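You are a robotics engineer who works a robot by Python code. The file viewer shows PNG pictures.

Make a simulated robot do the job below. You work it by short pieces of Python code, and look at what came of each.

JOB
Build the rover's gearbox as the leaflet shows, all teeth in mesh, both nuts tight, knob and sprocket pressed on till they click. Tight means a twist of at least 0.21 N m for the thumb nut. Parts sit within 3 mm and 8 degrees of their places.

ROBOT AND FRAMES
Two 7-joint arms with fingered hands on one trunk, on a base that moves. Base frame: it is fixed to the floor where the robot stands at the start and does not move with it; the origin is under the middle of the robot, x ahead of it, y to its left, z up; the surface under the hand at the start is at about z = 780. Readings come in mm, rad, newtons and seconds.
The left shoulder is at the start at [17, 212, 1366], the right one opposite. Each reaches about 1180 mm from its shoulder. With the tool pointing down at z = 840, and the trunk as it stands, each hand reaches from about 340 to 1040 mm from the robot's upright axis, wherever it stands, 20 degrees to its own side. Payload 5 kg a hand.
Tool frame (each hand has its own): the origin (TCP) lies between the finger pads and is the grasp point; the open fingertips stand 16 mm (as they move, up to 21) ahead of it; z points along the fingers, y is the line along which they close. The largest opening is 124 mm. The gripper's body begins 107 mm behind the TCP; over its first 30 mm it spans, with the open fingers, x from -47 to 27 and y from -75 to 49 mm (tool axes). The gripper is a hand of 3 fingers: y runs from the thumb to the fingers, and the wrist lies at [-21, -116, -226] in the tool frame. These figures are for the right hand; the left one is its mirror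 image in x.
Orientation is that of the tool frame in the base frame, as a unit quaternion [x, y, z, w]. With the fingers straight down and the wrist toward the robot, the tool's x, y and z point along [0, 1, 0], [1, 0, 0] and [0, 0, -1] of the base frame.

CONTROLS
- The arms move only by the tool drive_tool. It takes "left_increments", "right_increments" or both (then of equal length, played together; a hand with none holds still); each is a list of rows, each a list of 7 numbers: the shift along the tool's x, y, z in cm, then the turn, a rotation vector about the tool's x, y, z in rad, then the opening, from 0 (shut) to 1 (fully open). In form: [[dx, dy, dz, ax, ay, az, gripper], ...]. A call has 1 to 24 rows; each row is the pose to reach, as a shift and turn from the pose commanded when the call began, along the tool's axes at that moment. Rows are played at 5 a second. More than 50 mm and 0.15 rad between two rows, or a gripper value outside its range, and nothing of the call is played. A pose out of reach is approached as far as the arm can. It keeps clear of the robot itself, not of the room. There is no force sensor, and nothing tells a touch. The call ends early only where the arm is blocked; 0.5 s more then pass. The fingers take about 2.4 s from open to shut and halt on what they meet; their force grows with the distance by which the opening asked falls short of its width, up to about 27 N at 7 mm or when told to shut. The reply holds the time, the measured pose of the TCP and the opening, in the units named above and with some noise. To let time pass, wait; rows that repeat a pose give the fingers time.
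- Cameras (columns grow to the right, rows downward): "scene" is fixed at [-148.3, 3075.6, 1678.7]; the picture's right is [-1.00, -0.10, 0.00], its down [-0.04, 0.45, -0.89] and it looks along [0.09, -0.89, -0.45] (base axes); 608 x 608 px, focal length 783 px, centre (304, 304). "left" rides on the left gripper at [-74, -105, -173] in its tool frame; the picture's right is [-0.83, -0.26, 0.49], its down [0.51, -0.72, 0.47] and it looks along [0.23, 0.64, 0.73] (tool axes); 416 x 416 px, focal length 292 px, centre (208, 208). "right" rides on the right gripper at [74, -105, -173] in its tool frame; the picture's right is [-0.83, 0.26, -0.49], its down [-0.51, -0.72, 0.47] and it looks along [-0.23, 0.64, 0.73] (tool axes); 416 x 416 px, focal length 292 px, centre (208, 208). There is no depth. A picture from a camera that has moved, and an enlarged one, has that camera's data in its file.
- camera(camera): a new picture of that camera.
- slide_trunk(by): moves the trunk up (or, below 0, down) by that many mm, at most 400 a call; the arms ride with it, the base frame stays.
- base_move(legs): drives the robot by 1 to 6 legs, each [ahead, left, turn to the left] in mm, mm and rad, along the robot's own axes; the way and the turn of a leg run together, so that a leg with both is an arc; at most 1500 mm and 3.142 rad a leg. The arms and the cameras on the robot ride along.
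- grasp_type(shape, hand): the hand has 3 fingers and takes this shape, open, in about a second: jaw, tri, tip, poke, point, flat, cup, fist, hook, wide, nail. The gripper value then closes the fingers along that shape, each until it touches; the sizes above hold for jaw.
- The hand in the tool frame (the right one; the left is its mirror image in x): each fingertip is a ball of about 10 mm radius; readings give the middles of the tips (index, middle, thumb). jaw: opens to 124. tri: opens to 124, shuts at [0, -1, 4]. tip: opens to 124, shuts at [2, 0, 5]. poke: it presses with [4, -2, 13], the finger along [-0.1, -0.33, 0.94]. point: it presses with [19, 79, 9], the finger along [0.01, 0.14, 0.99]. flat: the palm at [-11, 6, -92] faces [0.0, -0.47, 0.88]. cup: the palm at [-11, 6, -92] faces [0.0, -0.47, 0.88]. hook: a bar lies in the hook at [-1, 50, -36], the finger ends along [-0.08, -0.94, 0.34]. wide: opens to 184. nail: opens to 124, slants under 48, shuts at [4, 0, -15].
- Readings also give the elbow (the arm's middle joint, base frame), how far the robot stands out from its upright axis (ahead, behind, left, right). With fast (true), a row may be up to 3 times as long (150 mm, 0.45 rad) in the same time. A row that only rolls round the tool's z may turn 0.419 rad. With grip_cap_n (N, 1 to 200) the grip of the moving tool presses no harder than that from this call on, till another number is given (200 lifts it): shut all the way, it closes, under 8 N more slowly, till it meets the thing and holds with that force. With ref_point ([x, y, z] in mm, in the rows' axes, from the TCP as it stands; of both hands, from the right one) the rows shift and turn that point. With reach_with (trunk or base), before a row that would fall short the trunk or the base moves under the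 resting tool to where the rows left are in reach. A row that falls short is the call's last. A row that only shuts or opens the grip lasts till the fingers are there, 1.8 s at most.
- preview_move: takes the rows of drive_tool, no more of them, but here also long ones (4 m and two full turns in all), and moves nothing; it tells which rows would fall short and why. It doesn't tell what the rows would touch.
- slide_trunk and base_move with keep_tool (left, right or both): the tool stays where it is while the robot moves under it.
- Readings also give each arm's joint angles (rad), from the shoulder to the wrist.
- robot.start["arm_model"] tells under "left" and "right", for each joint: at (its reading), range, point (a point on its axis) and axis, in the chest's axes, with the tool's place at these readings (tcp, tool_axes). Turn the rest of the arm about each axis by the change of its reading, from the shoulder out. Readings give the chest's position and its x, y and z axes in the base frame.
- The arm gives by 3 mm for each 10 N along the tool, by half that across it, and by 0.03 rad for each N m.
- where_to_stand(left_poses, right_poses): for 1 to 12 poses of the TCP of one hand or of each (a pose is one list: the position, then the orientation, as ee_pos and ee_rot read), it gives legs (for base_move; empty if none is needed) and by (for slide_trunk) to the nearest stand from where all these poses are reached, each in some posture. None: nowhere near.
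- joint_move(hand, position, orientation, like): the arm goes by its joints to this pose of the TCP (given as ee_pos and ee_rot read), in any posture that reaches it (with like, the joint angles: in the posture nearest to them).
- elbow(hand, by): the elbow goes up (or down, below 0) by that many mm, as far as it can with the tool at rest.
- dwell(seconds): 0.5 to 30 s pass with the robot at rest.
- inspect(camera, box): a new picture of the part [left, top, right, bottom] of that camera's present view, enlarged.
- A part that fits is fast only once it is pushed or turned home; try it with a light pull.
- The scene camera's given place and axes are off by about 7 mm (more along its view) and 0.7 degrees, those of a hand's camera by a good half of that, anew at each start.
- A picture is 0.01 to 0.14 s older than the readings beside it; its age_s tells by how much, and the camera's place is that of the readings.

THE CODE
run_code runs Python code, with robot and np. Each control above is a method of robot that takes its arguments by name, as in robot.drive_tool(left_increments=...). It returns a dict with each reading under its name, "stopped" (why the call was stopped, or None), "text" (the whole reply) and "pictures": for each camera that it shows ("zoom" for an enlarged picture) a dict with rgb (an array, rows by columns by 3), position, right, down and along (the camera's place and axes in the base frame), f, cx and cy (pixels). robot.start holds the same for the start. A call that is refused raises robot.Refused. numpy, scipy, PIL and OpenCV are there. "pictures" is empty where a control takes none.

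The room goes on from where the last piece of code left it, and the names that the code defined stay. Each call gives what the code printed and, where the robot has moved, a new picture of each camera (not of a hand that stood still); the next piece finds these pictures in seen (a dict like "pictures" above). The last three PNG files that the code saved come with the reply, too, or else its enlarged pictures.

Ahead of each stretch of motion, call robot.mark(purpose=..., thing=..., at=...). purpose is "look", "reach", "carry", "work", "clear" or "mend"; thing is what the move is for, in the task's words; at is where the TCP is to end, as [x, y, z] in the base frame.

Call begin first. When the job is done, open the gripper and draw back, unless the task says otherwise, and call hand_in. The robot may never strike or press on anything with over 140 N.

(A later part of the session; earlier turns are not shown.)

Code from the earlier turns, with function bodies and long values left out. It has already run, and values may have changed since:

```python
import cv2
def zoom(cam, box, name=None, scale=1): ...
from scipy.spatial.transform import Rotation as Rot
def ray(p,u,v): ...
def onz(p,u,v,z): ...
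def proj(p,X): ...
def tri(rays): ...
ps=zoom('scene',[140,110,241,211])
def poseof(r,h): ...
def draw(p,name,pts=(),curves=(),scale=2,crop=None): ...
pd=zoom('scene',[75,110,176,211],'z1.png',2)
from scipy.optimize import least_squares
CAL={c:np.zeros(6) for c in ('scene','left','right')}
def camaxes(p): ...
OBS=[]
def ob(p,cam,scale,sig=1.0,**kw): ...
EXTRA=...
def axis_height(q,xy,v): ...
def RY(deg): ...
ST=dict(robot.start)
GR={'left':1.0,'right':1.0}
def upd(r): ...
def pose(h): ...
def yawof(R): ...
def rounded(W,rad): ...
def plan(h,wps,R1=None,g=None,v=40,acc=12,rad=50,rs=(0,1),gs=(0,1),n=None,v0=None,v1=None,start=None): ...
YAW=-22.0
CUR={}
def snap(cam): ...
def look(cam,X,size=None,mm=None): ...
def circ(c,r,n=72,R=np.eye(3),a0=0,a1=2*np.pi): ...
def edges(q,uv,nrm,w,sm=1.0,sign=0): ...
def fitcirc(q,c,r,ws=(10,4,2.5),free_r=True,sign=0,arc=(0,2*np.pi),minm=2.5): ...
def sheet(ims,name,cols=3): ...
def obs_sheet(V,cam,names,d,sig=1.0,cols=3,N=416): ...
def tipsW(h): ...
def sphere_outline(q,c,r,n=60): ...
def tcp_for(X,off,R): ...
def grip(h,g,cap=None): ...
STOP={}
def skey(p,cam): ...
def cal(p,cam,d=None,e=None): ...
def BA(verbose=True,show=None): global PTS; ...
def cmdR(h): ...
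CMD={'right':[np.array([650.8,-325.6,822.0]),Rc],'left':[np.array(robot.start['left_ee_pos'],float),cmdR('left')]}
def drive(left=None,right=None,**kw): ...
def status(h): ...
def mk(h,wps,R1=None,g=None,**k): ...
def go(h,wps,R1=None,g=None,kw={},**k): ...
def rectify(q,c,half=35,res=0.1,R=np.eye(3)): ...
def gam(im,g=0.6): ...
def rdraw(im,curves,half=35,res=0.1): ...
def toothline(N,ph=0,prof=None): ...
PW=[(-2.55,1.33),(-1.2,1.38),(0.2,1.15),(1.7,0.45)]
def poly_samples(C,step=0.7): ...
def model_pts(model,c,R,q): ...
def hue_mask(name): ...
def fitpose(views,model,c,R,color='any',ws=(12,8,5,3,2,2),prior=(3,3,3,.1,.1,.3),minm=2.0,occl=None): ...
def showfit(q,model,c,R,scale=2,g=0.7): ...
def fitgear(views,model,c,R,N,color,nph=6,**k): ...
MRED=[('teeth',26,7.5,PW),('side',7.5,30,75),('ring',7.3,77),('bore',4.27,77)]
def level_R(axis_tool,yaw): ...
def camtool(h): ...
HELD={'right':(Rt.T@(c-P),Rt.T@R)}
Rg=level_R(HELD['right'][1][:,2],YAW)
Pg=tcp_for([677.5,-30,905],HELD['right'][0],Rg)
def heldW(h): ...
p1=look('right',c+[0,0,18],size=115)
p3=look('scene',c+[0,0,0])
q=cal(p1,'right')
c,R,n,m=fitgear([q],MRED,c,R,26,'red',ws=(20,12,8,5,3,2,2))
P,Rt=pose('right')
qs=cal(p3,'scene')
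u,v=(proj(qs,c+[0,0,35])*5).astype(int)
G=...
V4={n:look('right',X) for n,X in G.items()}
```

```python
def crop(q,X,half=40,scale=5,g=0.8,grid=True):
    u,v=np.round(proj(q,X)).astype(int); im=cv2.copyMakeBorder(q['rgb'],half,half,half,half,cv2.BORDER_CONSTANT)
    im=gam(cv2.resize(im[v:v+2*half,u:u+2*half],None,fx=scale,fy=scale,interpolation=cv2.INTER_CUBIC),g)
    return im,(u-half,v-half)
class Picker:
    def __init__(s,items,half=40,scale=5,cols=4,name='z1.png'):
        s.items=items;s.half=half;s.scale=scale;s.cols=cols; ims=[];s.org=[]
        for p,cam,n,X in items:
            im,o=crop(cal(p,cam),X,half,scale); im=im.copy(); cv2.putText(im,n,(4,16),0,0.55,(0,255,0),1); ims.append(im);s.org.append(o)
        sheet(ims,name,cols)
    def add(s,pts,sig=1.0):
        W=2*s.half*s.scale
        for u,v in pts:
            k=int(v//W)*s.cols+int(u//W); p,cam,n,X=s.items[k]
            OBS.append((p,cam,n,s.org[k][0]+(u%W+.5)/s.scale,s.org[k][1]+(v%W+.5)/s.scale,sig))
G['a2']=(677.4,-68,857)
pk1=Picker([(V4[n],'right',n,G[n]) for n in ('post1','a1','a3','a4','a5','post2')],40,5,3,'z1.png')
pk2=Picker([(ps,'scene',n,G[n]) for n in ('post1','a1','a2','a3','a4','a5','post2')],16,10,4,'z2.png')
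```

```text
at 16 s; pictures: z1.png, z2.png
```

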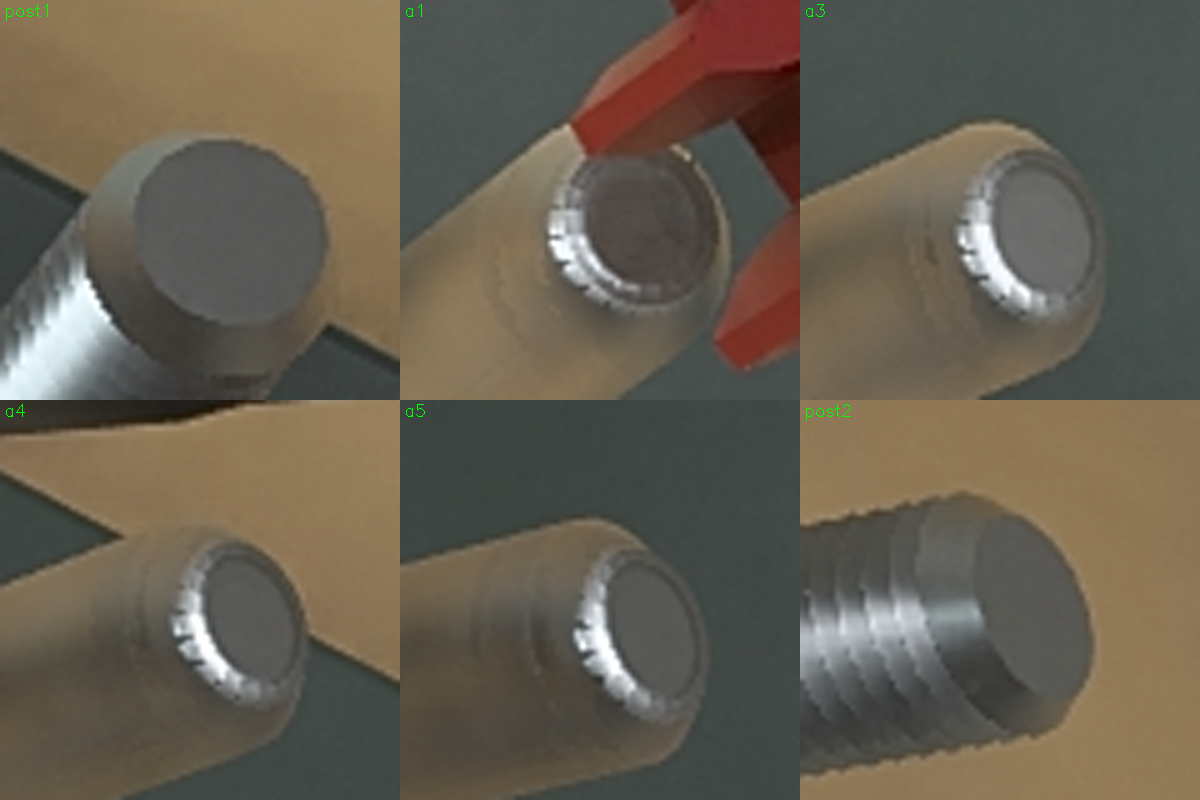

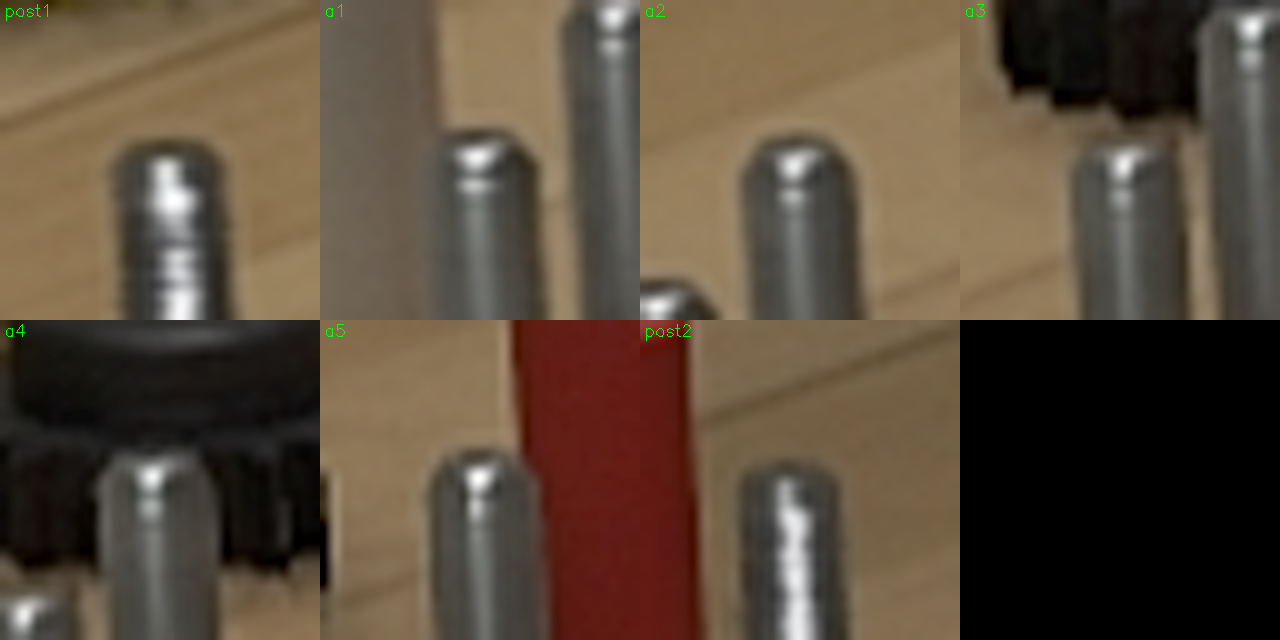

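```python
OBS[:]=[o for o in OBS if not(o[1]=='scene' and o[2] in('post1','post2'))]
pk1.add([(232,232),(644,218),(1044,229),(252,620),(653,627),(1035,608)],0.6)
pk2.add([(167,148),(485,139),(797,143),(1126,148),(157,458),(483,457),(788,470)],0.35)
obs_sheet(V4,'right',['post1','a1','a3','a4','a5','post2','h7','h6','h5','spr','blue','wh1'],dict(h7=(1043,626),h6=(1453,622),h5=(211,1042),blue=(1043,1038),wh1=(1460,1038)),cols=4,sig=0.8)
ob(ps,'scene',2,0.5,gr1=(812,539),pur=(832,376),teal=(931,306),bk2=(1085,315),wh2=(1180,404),so1=(356,604))
ob(pd,'scene',2,0.7,h2=(386,765),h1=(265,801))
for n,X in dict(a2=(677.4,-68,857),gr1=(546,-94,797.5),pur=(568,-248,815.5),teal=(547,-329,821),bk2=(500,-382,806.5),wh2=(455,-323,789),so1=(646,134,835.5),h2=(878,207,797.3),h1=(904,250,797.3)).items(): PTS[n]=np.array(X,float)
dist=lambda P,a,b:np.linalg.norm((P[a]-P[b])[:2])
EXTRA[1:]=[lambda P:[(P[k][2]-P['a1'][2])/0.1 for k in('a2','a3','a4','a5')]+[(P['post1'][2]-P['post2'][2])/0.1],
 lambda P:[(dist(P,a,b)-dist(P,c,d))/0.2 for a,b,c,d in(('a2','a3','h3','h4'),('a3','a4','h4','h5'),('a4','a5','h5','h6'),('a5','post2','h6','h7'),('a2','post2','h3','h7'))],
 lambda P:[(P[a][2]-P[b][2]-d)/s for a,b,d,s in(('gr1','gr2',0,.1),('bk2','bk1',0,.1),('wh2','wh1',0,.1),('so1','so2',0,.1),('pur','bk1',9,.3),('bk1','gr2',9,.3),('gr2','wh1',9,.3),('teal','red',-36,1.),('red','redB',0,.1),('h2','h7',0,.3),('h1','h7',0,.3),('nut1','nut2',0,.2))]]
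BA()
for a,b in zip(['post1','a1','a2','a3','a4','a5'],['a1','a2','a3','a4','a5','post2']): print(a,b,dist(PTS,a,b))
e1=PTS['post2']-PTS['post1']; e1[2]=0; e1/=np.linalg.norm(e1); e2=np.cross([0,0,1],e1); print(np.degrees(np.arctan2(e2[1],e2[0])))
for n in ['a1','a2','a3','a4','a5','post2']: print(n,(PTS[n]-PTS['post1'])@e1,(PTS[n]-PTS['post1'])@e2)
```

```text
scene [ 2.82 -2.13  1.78] [10.08  4.29 -2.17] sd [3.87 3.   5.77] [0.84 1.09 1.49]
left [ 0.85  1.64 -4.6 ] [-1.41  0.61 -4.63] sd [1.99 1.8  1.14] [3.17 3.24 2.52]
right [-0.62 -0.62 -3.62] [-2.02 -3.16 -7.18] sd [1.3  0.87 1.33] [1.35 1.53 1.43]
left [ 703.3   20.2 1243.2] [ 0.01  0.02 -0.05] [-0.13  0.05 -0.38]
right [ 504.7 -450.1 1211.2] [-0.03  0.09 -0.07] [-0.45  0.04 -2.11]
right [ 580.9 -218.   992.9] [ 0.46 -0.28 -0.41] [0.43 0.02 1.2 ]
right [ 584.5 -220.1 1068. ] [0.26 0.1  0.49] [ 0.22  0.46 -0.44]
right [ 590.1   83.8 1106.6] [-0.27 -0.21  0.16] [ 0.08  0.06 -0.7 ]
right [ 659.5 -245.3  975.7] [-0.42  0.28 -0.18] [-0.46 -0.89  1.31]
a1 [677.49 -29.2  858.25] [0.93 1.48 0.92]
a2 [677.64 -68.25 858.26] [0.97 1.6  0.93]
a3 [650.56 -95.84 858.22] [0.93 1.49 0.93]
a4 [ 650.45 -134.56  858.24] [0.94 1.49 0.93]
a5 [ 623.63 -162.45  858.26] [0.94 1.5  0.93]
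bk1 [ 815.9  -180.34  806.06] [0.97 1.44 1.02]
bk2 [ 500.8  -387.05  806.06] [1.15 2.84 1.03]
blue [ 617.44 -426.37  797.22] [1.02 1.44 1.  ]
cornA [750.26  14.38 792.34] [0.98 1.53 1.11]
gr1 [ 546.19 -100.5   797.12] [1.06 2.5  1.02]
gr2 [ 571.58 -494.31  797.12] [1.08 1.46 1.02]
h1 [903.3  250.31 797.22] [1.35 2.45 1.07]
h2 [877.63 207.88 797.22] [1.3  2.46 1.07]
h3 [877.5  168.7  797.18] [1.05 1.55 1.05]
h4 [850.54 141.01 797.18] [1.01 1.5  1.04]
h5 [850.44 102.29 797.26] [0.99 1.47 1.04]
h6 [823.37  74.55 797.31] [0.98 1.46 1.05]
h7 [811.22  25.17 797.22] [0.96 1.46 1.03]
knob [ 923.13 -346.74  795.67] [1.09 1.38 1.13]
lcorn [843.8  -75.34 783.9 ] [1.05 1.64 1.21]
lm [ 878.46  109.53 1064.7 ] [0.65 0.69 0.64]
lt [ 734.54   92.56 1067.22] [0.65 0.69 0.64]
nut1 [741.29 162.09 793.62] [1.01 1.55 1.05]
nut2 [ 966.04 -243.78  793.63] [1.34 1.4  1.06]
org [840.89 334.57 797.29] [1.1  1.69 1.01]
pcA [827.84   4.38 797.17] [1.01 1.54 1.05]
pcB [783.83  22.24 797.26] [0.98 1.52 1.05]
post1 [703.04  14.75 874.25] [0.93 1.48 0.93]
post2 [ 611.37 -211.77  874.25] [0.95 1.49 0.93]
pur [ 569.32 -253.31  815.06] [1.11 2.81 1.06]
red [ 653.18 -328.03  856.3 ] [0.96 1.43 1.01]
redB [ 732.71 -353.09  856.33] [1.09 1.48 1.01]
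rt [ 538.22 -523.15 1036.51] [0.66 0.7  0.66]
so1 [647.93 128.51 834.85] [1.1  2.57 1.03]
so2 [ 743.94 -230.31  834.85] [0.96 1.44 1.02]
spr [ 720.35 -422.76  796.63] [1.06 1.41 1.14]
teal [ 549.11 -337.82  820.3 ] [1.39 4.78 1.42]
wh1 [ 685.14 -491.02  788.17] [1.04 1.41 1.03]
wh2 [ 455.76 -330.17  788.17] [1.15 2.92 1.04]
yel [ 832.68 -407.92  797.24] [1.01 1.35 1.04]
rms 0.5021265871726214 [('right', 'red', array([-2.91,  0.74]))]
post1 a1 50.83795735081837
a1 a2 39.052869930548106
a2 a3 38.65662922217207
a3 a4 38.72404094801016
a4 a5 38.69907859124802
a5 post2 50.81343598297841
-22.03312065084931
a1 50.326081458852755 -7.196070636155853
a2 86.47046604830179 7.592780315230048
a3 122.199934732404 -7.163237114017135
a4 158.13581260985057 7.264653532935256
a5 194.0551947437403 -7.1373140733050215
post2 244.3648759613275 9.093046767563435e-15
at 16 s; pictures: none, as the robot has not moved
```

```python
BASE=dict(post1=(0,0,82),a1=(50.3,-7.2,66),a2=(86.25,7.2,66),a3=(122.2,-7.2,66),a4=(158.15,7.2,66),a5=(194.1,-7.2,66),post2=(244.4,0,82))
BP=np.array([PTS['post1'][0],PTS['post1'][1],792.25]); BR=np.stack([e1,e2,[0,0,1.]],1)
def pin(n): return BP+BR@np.array(BASE[n])
for n in BASE: print(n,pin(n),pin(n)-PTS[n])
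MRED=[('teeth',26,8,PW),('side',7.5,30,75),('ring',7.3,77),('bore',4.27,77)]
q=cal(p1,'right'); qs=cal(p3,'scene')
c1,R1,n,m=fitpose([q],MRED,c,R,'red',ws=(5,3,2,2)); print(c1,R1[:,2]*1000,n,m)
MS=[('side',7.5,45,75),('ring',7.3,77),('side',27.5,1.5,7.5)]
c2,R2,n,m=fitpose([qs],MS,c1,R1,'red',ws=(5,3,2,2),prior=(5,.1,5,.001,.1,.001)); print(c2,R2[:,2]*1000,n,m)
u,v=(proj(qs,c+[0,0,35])*5).astype(int)
sheet([showfit(qs,MRED,c1,R1,5)[v-400:v+400,u-350:u+350],showfit(qs,MRED,c2,R2,5)[v-400:v+400,u-350:u+350]],'z1.png',2)
print(camtool('right')[0],CMD['right'][0])
```

```text
post1 [703.04  14.75 874.25] [0. 0. 0.]
a1 [677.5  -29.17 858.25] [0.01 0.03 0.  ]
a2 [677.36 -67.9  858.25] [-0.28  0.35 -0.01]
a3 [650.52 -95.82 858.25] [-0.03  0.01  0.03]
a4 [ 650.39 -134.55  858.25] [-0.07  0.01  0.01]
a5 [ 623.55 -162.47  858.25] [-0.07 -0.02 -0.01]
post2 [ 611.36 -211.8   874.25] [-0.01 -0.03  0.  ]
[676.8  -29.05 904.66] [-10.17 -23.16 999.68] 283 298
[677.66 -29.05 903.93] [-12.05 -23.16 999.66] 135 141
[673.6  -26.74 940.79] [673.66 -26.85 941.04]
at 16 s; pictures: z1.png
```

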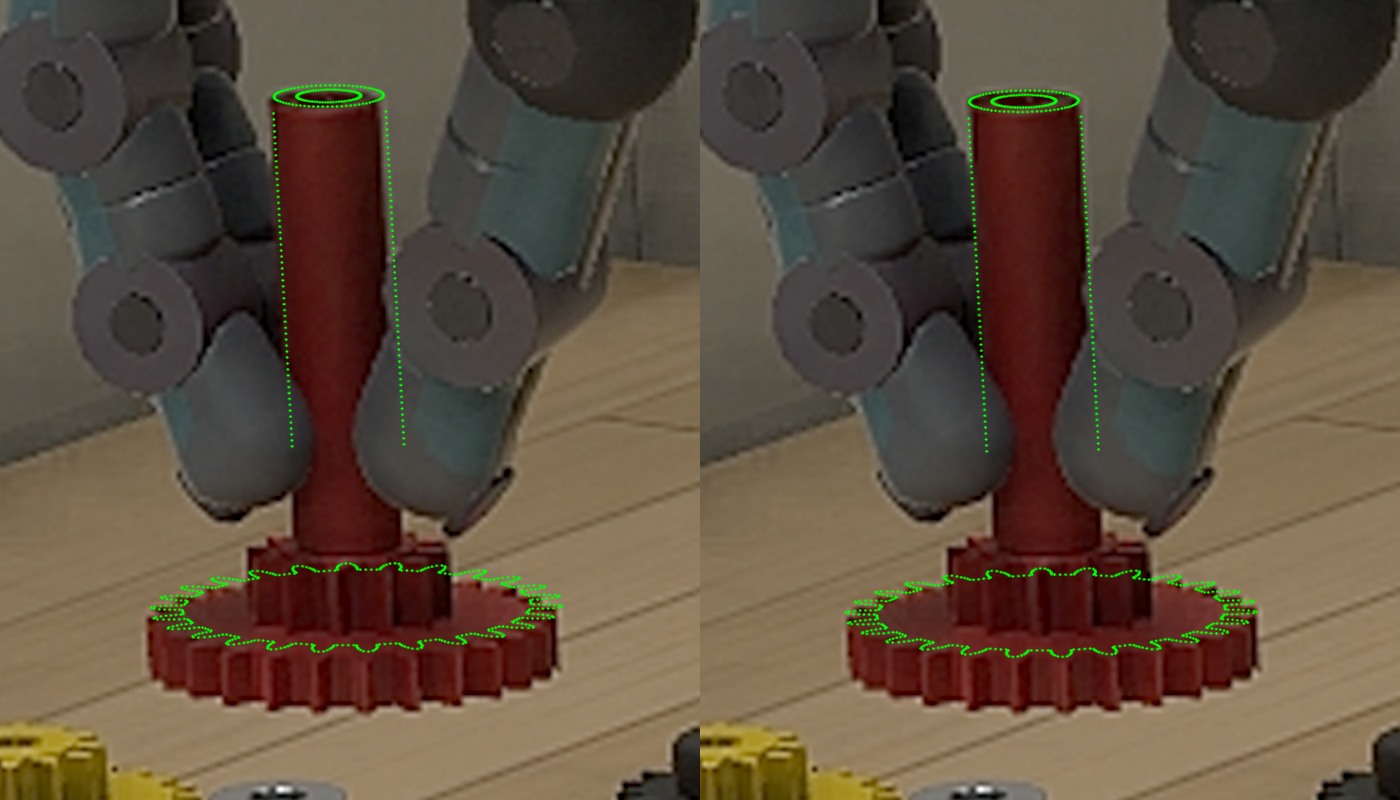

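```python
pb1=look('right',BP+BR@[20,0,0],size=150); pb2=look('right',BP+BR@[230,0,0],size=130)
ims=[]
for p,cx in((pb1,20),(pb2,230)):
    im=gam(rectify(cal(p,'right'),BP+BR@[cx,0,0],55,0.125,BR))
    cs=[np.array([[-17.5,-44,0],[261.9,-44,0],[261.9,44,0],[-17.5,44,0],[-17.5,-44,0]])-[cx,0,0]]+[circ(np.array([b[0]-cx,b[1],0]),4) for b in BASE.values()]
    ims.append(rdraw(im,cs,55,0.125))
sheet(ims,'z1.png',2)
```

```text
at 16 s; pictures: z1.png
```

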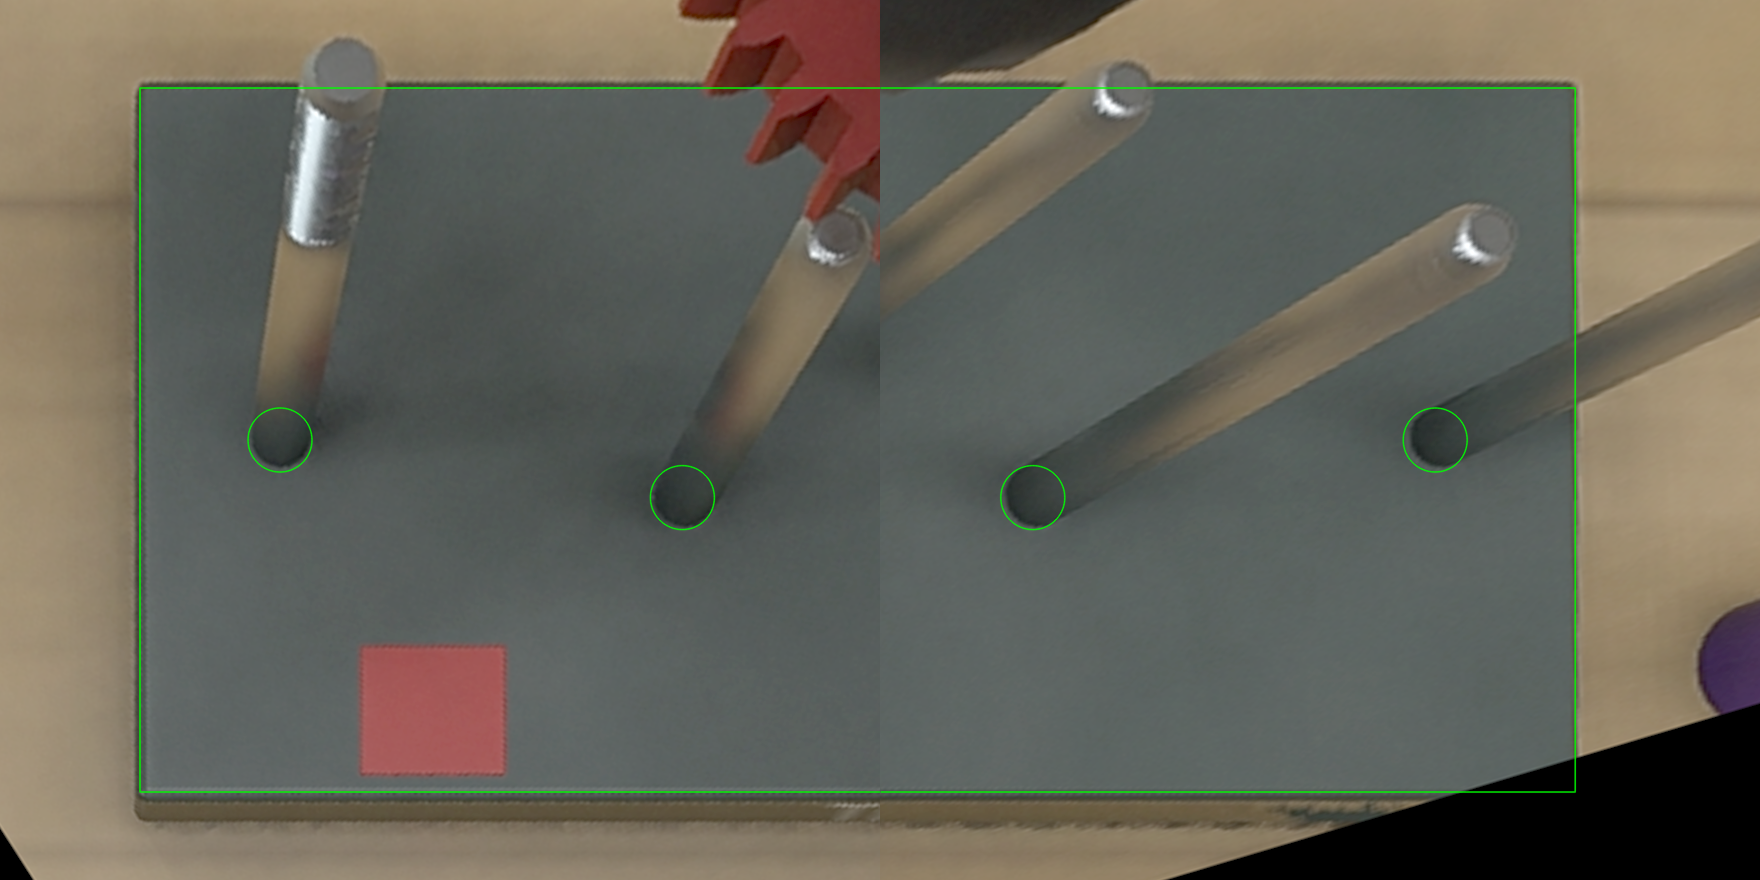

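```python
def sil(cxy,r,z0,z1,cam,step=1.0):
    d=cam[:2]-np.array(cxy); D=np.linalg.norm(d)
    if D<r*1.5: return np.zeros((0,3)),np.zeros((0,3)),np.zeros((0,3))
    a=np.arctan2(d[1],d[0]); b=np.arccos(r/D); zs=np.arange(z0,z1,step)
    Nn=np.array([[np.cos(a+s*b),np.sin(a+s*b),0] for s in(1,-1) for z in zs]).reshape(-1,3)
    P=Nn*r+np.c_[np.tile(cxy,(len(Nn),1)),np.r_[zs,zs]]
    return P,np.tile([0,0,1.],(len(P),1)),Nn
PINFREE={n:8. for n in BASE}   # height from which each pin is bare
def model_pts(model,c,R,q):
    Ps=[];Ts=[];Ns=[]; cam=R.T@(q['position']-c)
    for m in model:
        if m[0]=='teeth':
            P,T=poly_samples(toothline(m[1],m[4] if len(m)>4 else 0,m[3])+[0,0,m[2]]); Nn=np.c_[T[:,1],-T[:,0],0*T[:,0]]
        elif m[0] in('ring','bore','front','back'):
            o=list(m[3]) if len(m)>3 else [0,0]
            P,T=poly_samples(circ(o+[m[2]],m[1],int(np.clip(m[1]*10,25,73))),10); Nn=np.c_[T[:,1],-T[:,0],0*T[:,0]]
            fr=((cam-P)*Nn).sum(1)
            if m[0]=='bore': Nn=-Nn
            if m[0]=='front': P,T,Nn=P[fr>0],T[fr>0],Nn[fr>0]
            if m[0]=='back': P,T,Nn=P[fr<0],T[fr<0],Nn[fr<0]
        elif m[0]=='side': P,T,Nn=sil(m[4] if len(m)>4 else (0,0),m[1],m[2],m[3],cam,0.8)
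        elif m[0]=='poly':
            P,T=poly_samples(np.array(m[1],float),m[2]); Nn=np.c_[T[:,1],-T[:,0],0*T[:,0]]
            if len(m)>3: fr=((cam-P)*Nn).sum(1); P,T,Nn=P[fr<0],T[fr<0],Nn[fr<0]
        Ps.append(P);Ts.append(T);Ns.append(Nn)
    return np.vstack(Ps),np.vstack(Ts),np.vstack(Ns)
def fitpose(views,model,c,R,color='any',ws=(12,8,5,3,2,2),prior=(3,3,3,.1,.1,.3),minm=2.0,occl=None,pivot=None,ret=False):
    c=np.array(c,float); c0=c.copy(); Rp=R.copy(); cm=hue_mask(color) if isinstance(color,str) else color
    pv=np.zeros(3) if pivot is None else np.array(pivot,float); p0=c0+Rp@pv
    for w in ws:
        data=[]
        for q in views:
            mod=q.get('model',model); P,T,Nn=model_pts(mod,c,R,q); W=c+P@R.T; uv=proj(q,W); N=q['rgb'].shape[0]
            k=(uv.min(1)>4)&(uv.max(1)<N-4)
            if occl is not None: k&=~occl(q,W)
            if k.sum()<2: continue
            P,T,Nn,W,uv=P[k],T[k],Nn[k],W[k],uv[k]; t=proj(q,W+0.1*T@R.T)-uv
            nr=np.c_[t[:,1],-t[:,0]]; nr/=np.linalg.norm(nr,axis=1)[:,None]
            sg=np.sign(((proj(q,W+0.1*Nn@R.T)-uv)*nr).sum(1)); nr*=sg[:,None]
            e,m=edges(q,uv,nr,w*q.get('wscale',1)); ii=np.clip(np.round(e-nr*2.5-0.5).astype(int),0,N-1)
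            ok=(m>minm)&cm(cv2.blur(q['rgb'],(3,3))[ii[:,1],ii[:,0]])
            data.append((q,P[ok],e[ok],nr[ok]))
        def app(x):
            Rx=Rot.from_rotvec(x[3:]).as_matrix()@R; return c+R@pv+x[:3]-Rx@pv,Rx
        def f(x):
            cx,Rx=app(x); return np.concatenate([((proj(q,cx+P@Rx.T)-e)*nr).sum(1)*q.get('wt',1) for q,P,e,nr in data])
        fs=max(w/4,0.6)
        def g(x):
            r=f(x); r=np.sign(r)*fs*np.sqrt(np.log1p((r/fs)**2)); cx,Rx=app(x)
            return np.r_[r,2*np.r_[cx+Rx@pv-p0,Rot.from_matrix(Rx@Rp.T).as_rotvec()]/np.array(prior)]
        s=least_squares(g,np.zeros(6),x_scale=[1,1,1,.03,.03,.03]); r=f(s.x); c,R=app(s.x)
    global LASTFIT; LASTFIT=(data,r)
    return c,R,int((abs(r)<1).sum()),len(r)
def basemodel():
    M=[('poly',[[10.05,-41.8,0],[28.2,-41.8,0],[28.2,-25.7,0],[10.05,-25.7,0],[10.05,-41.8,0]],1.0),
       ('poly',[[-17.8,-44.8,0],[262.2,-44.8,0],[262.2,44.8,0],[-17.8,44.8,0],[-17.8,-44.8,0]],2.0,'back')]
    for n,b in BASE.items():
        if PINFREE[n] is None: continue
        if n[0]=='p':
            M.append(('ring',3.0,82,b[:2]))
            if PINFREE[n]<55: M.append(('side',3.85,max(PINFREE[n],20),56,b[:2]))
            M.append(('side',3.9,max(PINFREE[n],61),80,b[:2]))
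        else:
            M.append(('ring',1.95,66,b[:2]))
            if PINFREE[n]<61: M.append(('side',3.85,max(PINFREE[n],20),62,b[:2]))
    return M+BASEX
BASEX=[]
HANDCAPS=None
def segdist(C,W,A,B):
    # distance between the sight lines C->W and the segment A-B
    d1=W-C; d2=B-A; r=C-A; a=(d1*d1).sum(1); e=d2@d2+1e-9; f=d2@r; c=d1@r; b=d1@d2
    s=np.clip((b*f-c*e)/(a*e-b*b+1e-9),0,1); t=np.clip((b*s+f)/e,0,1); s=np.clip((b*t-c)/a,0,1)
    return np.linalg.norm(C+d1*s[:,None]-(A+np.outer(t,d2)),axis=1)
def hand_occl(h,extra=()):
    P,R=camtool(h); m=np.array([1 if h=='right' else -1,1,1]); T=np.array(ST[h+'_fingertips']); th=T[2]
    caps=[(th,th+[0,-7,-24],13),(th+[0,-7,-24],np.array([0,th[1]*0.55-16,-55]),15),(np.array([0,th[1]*0.55-16,-55]),np.array([0,-28,-110]),24),(np.array([-8,-50,-140])*m,np.array([-8,35,-90])*m,33)]
    for t in T[:2]: caps+=[(t,t+[0,14,-22],12.5),(t+[0,14,-22],np.array([t[0],t[1]*0.6+26,-48]),13),(np.array([t[0],t[1]*0.6+26,-48]),np.array([t[0],45,-90]),13)]
    caps=[(P+R@a,P+R@b,r) for a,b,r in caps]+list(extra)
    def f(q,W):
        o=np.zeros(len(W),bool)
        for A,B,r in caps: o|=segdist(q['position'],W,np.array(A,float),np.array(B,float))<r
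        return o
    return f
def inview(h,X,mar=5):
    u,v=proj(cal(CUR[h],h),X); return mar<u<416-mar and mar<v<416-mar
def locate(h,near,extra=(),name='z2.png',apply=True):
    key=skey(CUR[h],h); oc=hand_occl(h,extra); q0=cal(CUR[h],h); raw=[]
    cand=[pin(n)-[0,0,14] for n in sorted(BASE,key=lambda n:np.linalg.norm(pin(n)-pin(near)))]
    cand=[X for X in cand if inview(h,X) and not oc(q0,np.array([X+[0,0,12],X-[0,0,12]])).all()][:5]
    cand+=[X for X in [BP+BR@[19,-34,0]] if inview(h,X)]
    raw=[look(h,X,mm=50) for X in cand]; V=[cal(p,h) for p in raw]; M=basemodel()
    c,R,n,m=fitpose(V,M,BP,BR,ws=(12,8,5,3,2,2),prior=(.7,.7,.5,.003,.003,.003),occl=oc,pivot=BASE[near])
    print('base seen off by',c+R@np.array(BASE[near])-pin(near),Rot.from_matrix(R@BR.T).as_rotvec()*1000,n,m)
    ims=[]; data,r=LASTFIT; k=0
    for q,P,e,nr in data:
        im=gam(q['rgb'],0.7).copy()
        for (u,v),rr in zip(proj(q,c+P@R.T)-0.5,r[k:k+len(P)]): cv2.circle(im,(int(u*16),int(v*16)),10,(0,255,0) if abs(rr)<1 else (255,0,0),-1,cv2.LINE_AA,4)
        k+=len(P); ims.append(im)
    if name: sheet(ims,name,3)
    if apply:
        D=BR@R.T; pos=BP+D@(q0['position']-c); Mx=D@camaxes(q0); M0=camaxes(CUR[h])
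        STOP[key]=np.r_[M0.T@(pos-np.array(CUR[h]['position'])),Rot.from_matrix(M0.T@Mx).as_rotvec()]-CAL[h]
    return c,R
locate('right','a1',[(c2+[0,0,4],c2+[0,0,5],29)],apply=False)
qs['model']=MS; qs['wt']=3
c,R,n,m=fitpose([q,qs],MRED,c1,R1,'red',ws=(4,3,2,2)); print(c,R[:,2]*1000,n,m)
```

```text
base seen off by [ 0.08 -0.01 -0.31] [-1.11 -0.59 -0.42] 972 1308
[677.11 -29.43 903.77] [ -4.65 -28.36 999.59] 348 440
at 16 s; pictures: z2.png
```

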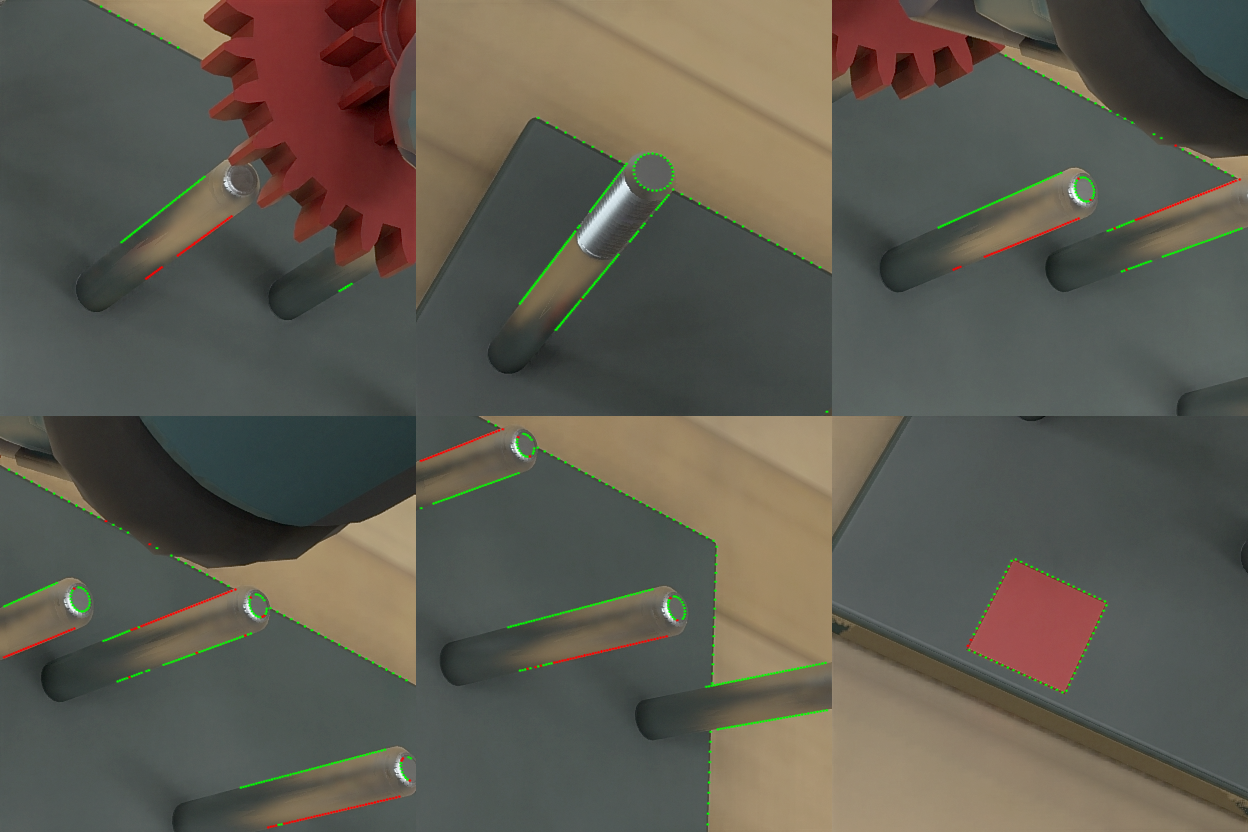

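```python
def basemodel():
    M=[('poly',[[10.05,-41.8,0],[28.2,-41.8,0],[28.2,-25.7,0],[10.05,-25.7,0],[10.05,-41.8,0]],1.0),
       ('poly',[[-17.8,-44.8,0],[262.2,-44.8,0],[262.2,44.8,0],[-17.8,44.8,0],[-17.8,-44.8,0]],2.0,'back')]
    for n,b in BASE.items():
        if PINFREE[n] is None: continue
        if n[0]=='p':
            M.append(('ring',3.0,82,b[:2]))
            if PINFREE[n]<55: M.append(('side',3.85,max(PINFREE[n],20),56,b[:2]))
            M.append(('side',3.9,max(PINFREE[n],61),80,b[:2]))
        else:
            M.append(('ring',1.95,66,b[:2]))
            if PINFREE[n]<61: M.append(('side',4.0,max(PINFREE[n],20),62,b[:2]))
    return M+BASEX
def level(axis):
    a=np.array(axis,float)/np.linalg.norm(axis); w=np.cross(a,[0,0,1.]); s=np.linalg.norm(w)
    return Rot.from_rotvec(w/max(s,1e-9)*np.arcsin(s)).as_matrix()
def aim(h,c,axis,target,dyaw=0):
    # commanded pose that brings the part's point c to target with its axis upright
    D=Rot.from_euler('z',dyaw,degrees=True).as_matrix()@level(axis); P,R=CMD[h]
    return np.array(target)+D@(P-c), D@R
def sethold(h,c,R):
    P,Rt=camtool(h); HELD[h]=(Rt.T@(c-P),Rt.T@R); print('in tool',HELD[h][0],HELD[h][1][:,2]*1000)
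sethold('right',c,R)
Pg,Rg=aim('right',c,[-.009,-.025,1],pin('a1')+[0,0,4])
go('right',[Pg],Rg,v=18,acc=7)
snap('right'); snap('scene')
c,R=heldW('right'); locate('right','a1',[(c+[0,0,4],c+[0,0,5],30)])
c,R=heldW('right'); q=cal(look('right',c+[0,0,18],size=115),'right'); qs=cal(look('scene',c),'scene'); qs['model']=MS; qs['wt']=3
c1,R1,n,m=fitgear([q],MRED,c,R,26,'red',ws=(12,8,5,3,2,2),nph=4); print(c1-pin('a1'),R1[:,2]*1000,n,m)
c,R,n,m=fitpose([q,qs],MRED,c1,R1,'red',ws=(4,3,2,2)); print(c-pin('a1'),R[:,2]*1000,n,m); sethold('right',c,R)
u,v=(proj(qs,c+[0,0,25])*5).astype(int)
sheet([showfit(q,MRED,c,R,2),showfit(qs,MRED,c,R,5)[v-400:v+400,u-350:u+350]],'z1.png',2)
```

```text
in tool [-1.29  1.67 37.23] [ -25.03   76.04 -996.79]
right t 17.7 P [672.8 -25.9 899. ] err [-1.58 -0.23 -0.47] yaw -21.92 z-axis [ 65.1 -42.9] open 4.5 tips [[11.6, 11.9, 5.3], [-13.4, 9.8, 3.8], [1.2, -11.8, 3.3]]
base seen off by [-0.11  0.16 -0.48] [ 0.86  0.26 -1.05] 1092 1135
[ 0.39 -0.54  4.09] [-20.32  28.12 999.4 ] 304 319
[ 0.81 -1.16  2.88] [-15.12  23.05 999.62] 359 464
in tool [-1.35  3.65 38.77] [  -0.37   54.4  -998.52]
at 18 s; pictures: scene, right, z2.png, z1.png
```

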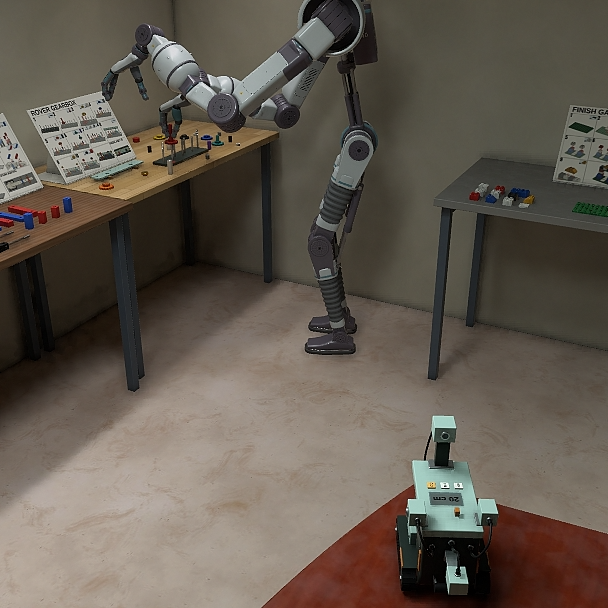

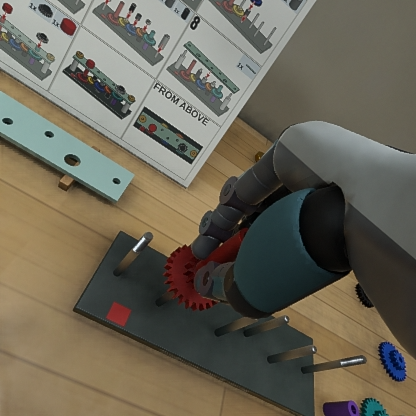

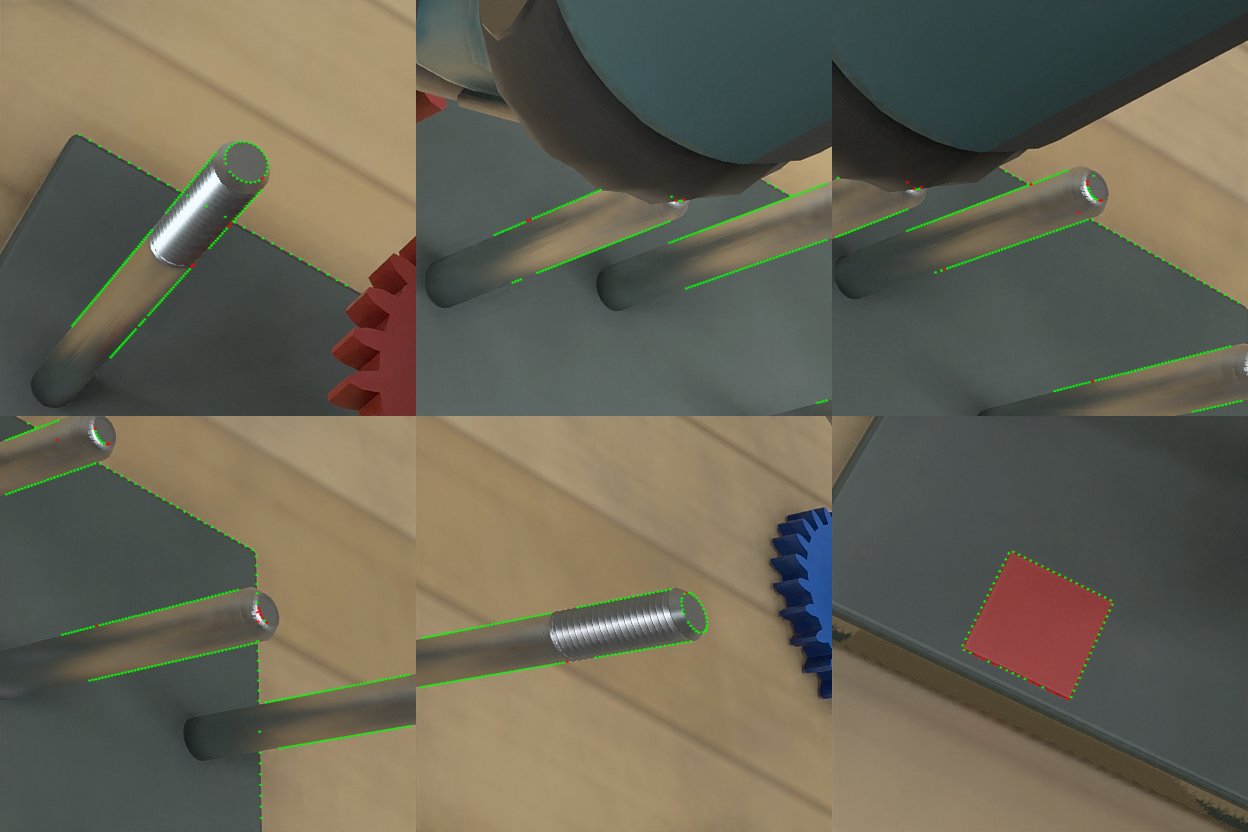

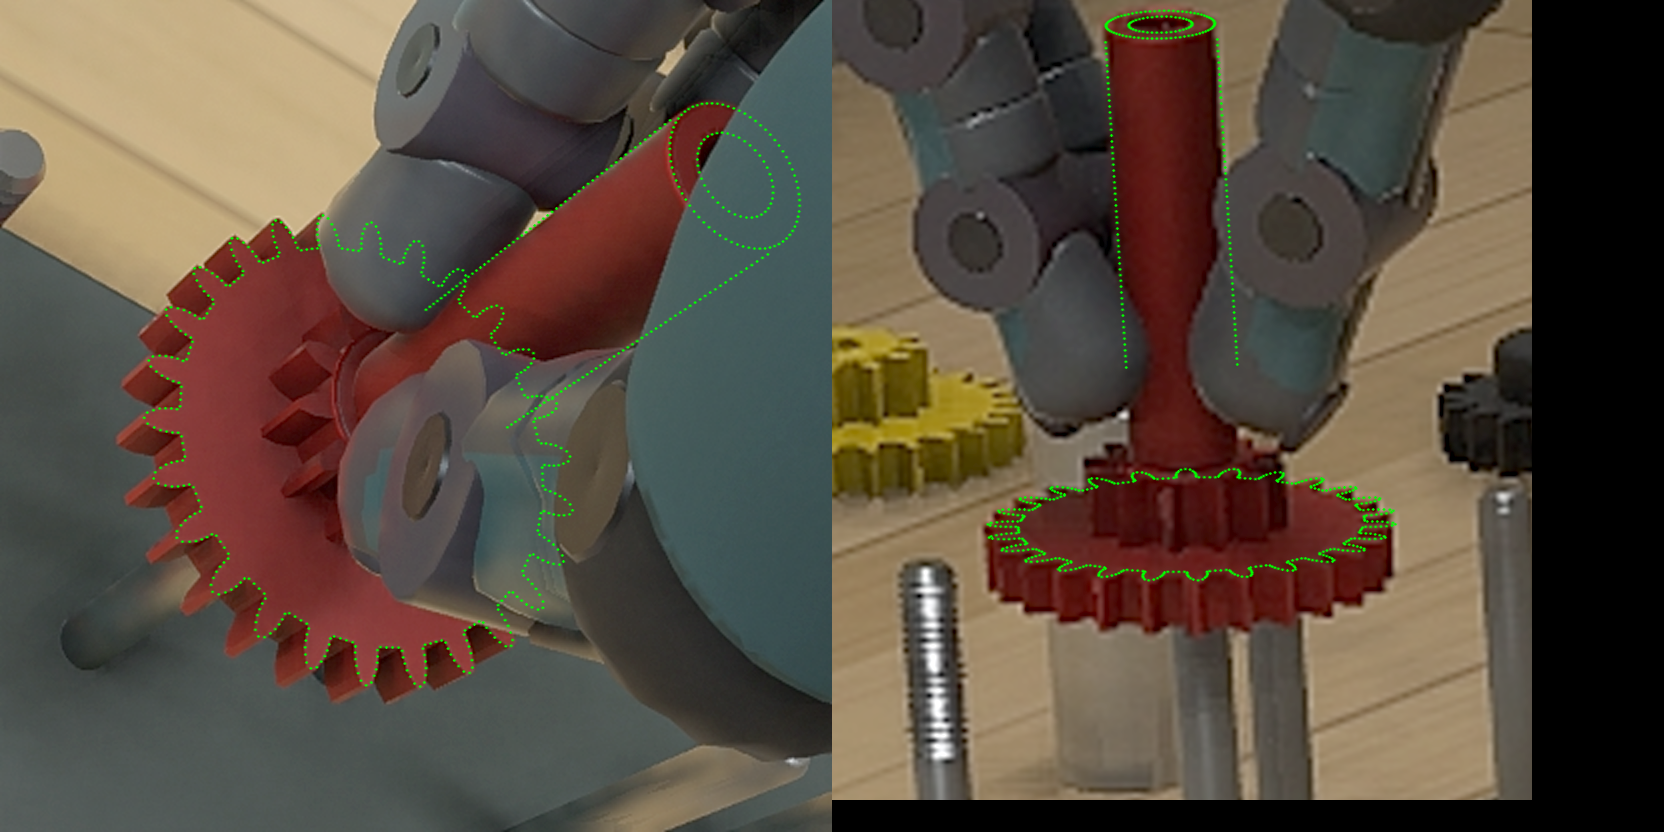

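```python
def rows_to(h,targets):
    P,R=CMD[h]; rows=[]
    for X,Rx,g in targets:
        rows.append([float(a) for a in np.r_[R.T@(np.array(X)-P)/10,Rot.from_matrix(R.T@Rx).as_rotvec(),GR[h] if g is None else g]])
    return rows
Pg,Rg=aim('right',c-[0.1,-0.2,0],[-.010,.012,1],pin('a1'))
drive(right=rows_to('right',[(Pg+[0,0,z],Rg,None) for z in (1.5,-1,-4,-8,-12)])); status('right')
def measure_held(h,near,model,smodel,color,N=None,zc=9,size=110,rad=30,zr=(4,5),loc=True,ws=(12,8,5,3,2,2),prior=(3,3,3,.1,.1,.3),sw=3,vs=25):
    snap(h); snap('scene'); c,R=heldW(h)
    if loc: locate(h,near,[(c+[0,0,zr[0]],c+[0,0,zr[1]],rad)])
    c,R=heldW(h); q=cal(look(h,c+[0,0,zc],size=size),h); qs=cal(look('scene',c),'scene'); qs['model']=smodel; qs['wt']=sw
    ref=pin(near) if near else 0
    if N: c,R,n,m=fitgear([q],model,c,R,N,color,ws=ws,nph=4,prior=prior)
    else: c,R,n,m=fitpose([q],model,c,R,color,ws=ws,prior=prior)
    print('hand only',c-ref,R[:2,2]*1000,n,m)
    if smodel: c,R,n,m=fitpose([q,qs],model,c,R,color,ws=(4,3,2,2),prior=prior); print('both',c-ref,R[:2,2]*1000,n,m)
    sethold(h,c,R); u,v=(proj(qs,c+[0,0,vs])*5).astype(int)
    sheet([showfit(q,model,c,R,2),showfit(qs,model,c,R,5)[v-400:v+400,u-350:u+350]],'z1.png',2)
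    return c,R
c,R=measure_held('right','a1',MRED,MS,'red',26,zc=18,size=115)
```

```text
right t 19.1 P [673.8 -26.7 885.1] err [-0.25 -1.53  0.42] yaw -21.93 z-axis [ 53.5 -36.3] open 1.4 tips [[11.9, 11.3, 6.3], [-12.8, 9.7, 5.5], [1.2, -11.8, 3.3]]
base seen off by [ 0.39 -1.05  0.9 ] [-5.49 -5.82 -3.01] 211 317
hand only [  0.4    3.2  -12.93] [ 29.75 -12.06] 305 327
both [  0.41   3.21 -12.9 ] [ 28.4  -11.52] 327 399
in tool [ 1.89  1.92 39.05] [ -10.91   86.3  -996.21]
at 19 s; pictures: scene, right, z2.png, z1.png
```

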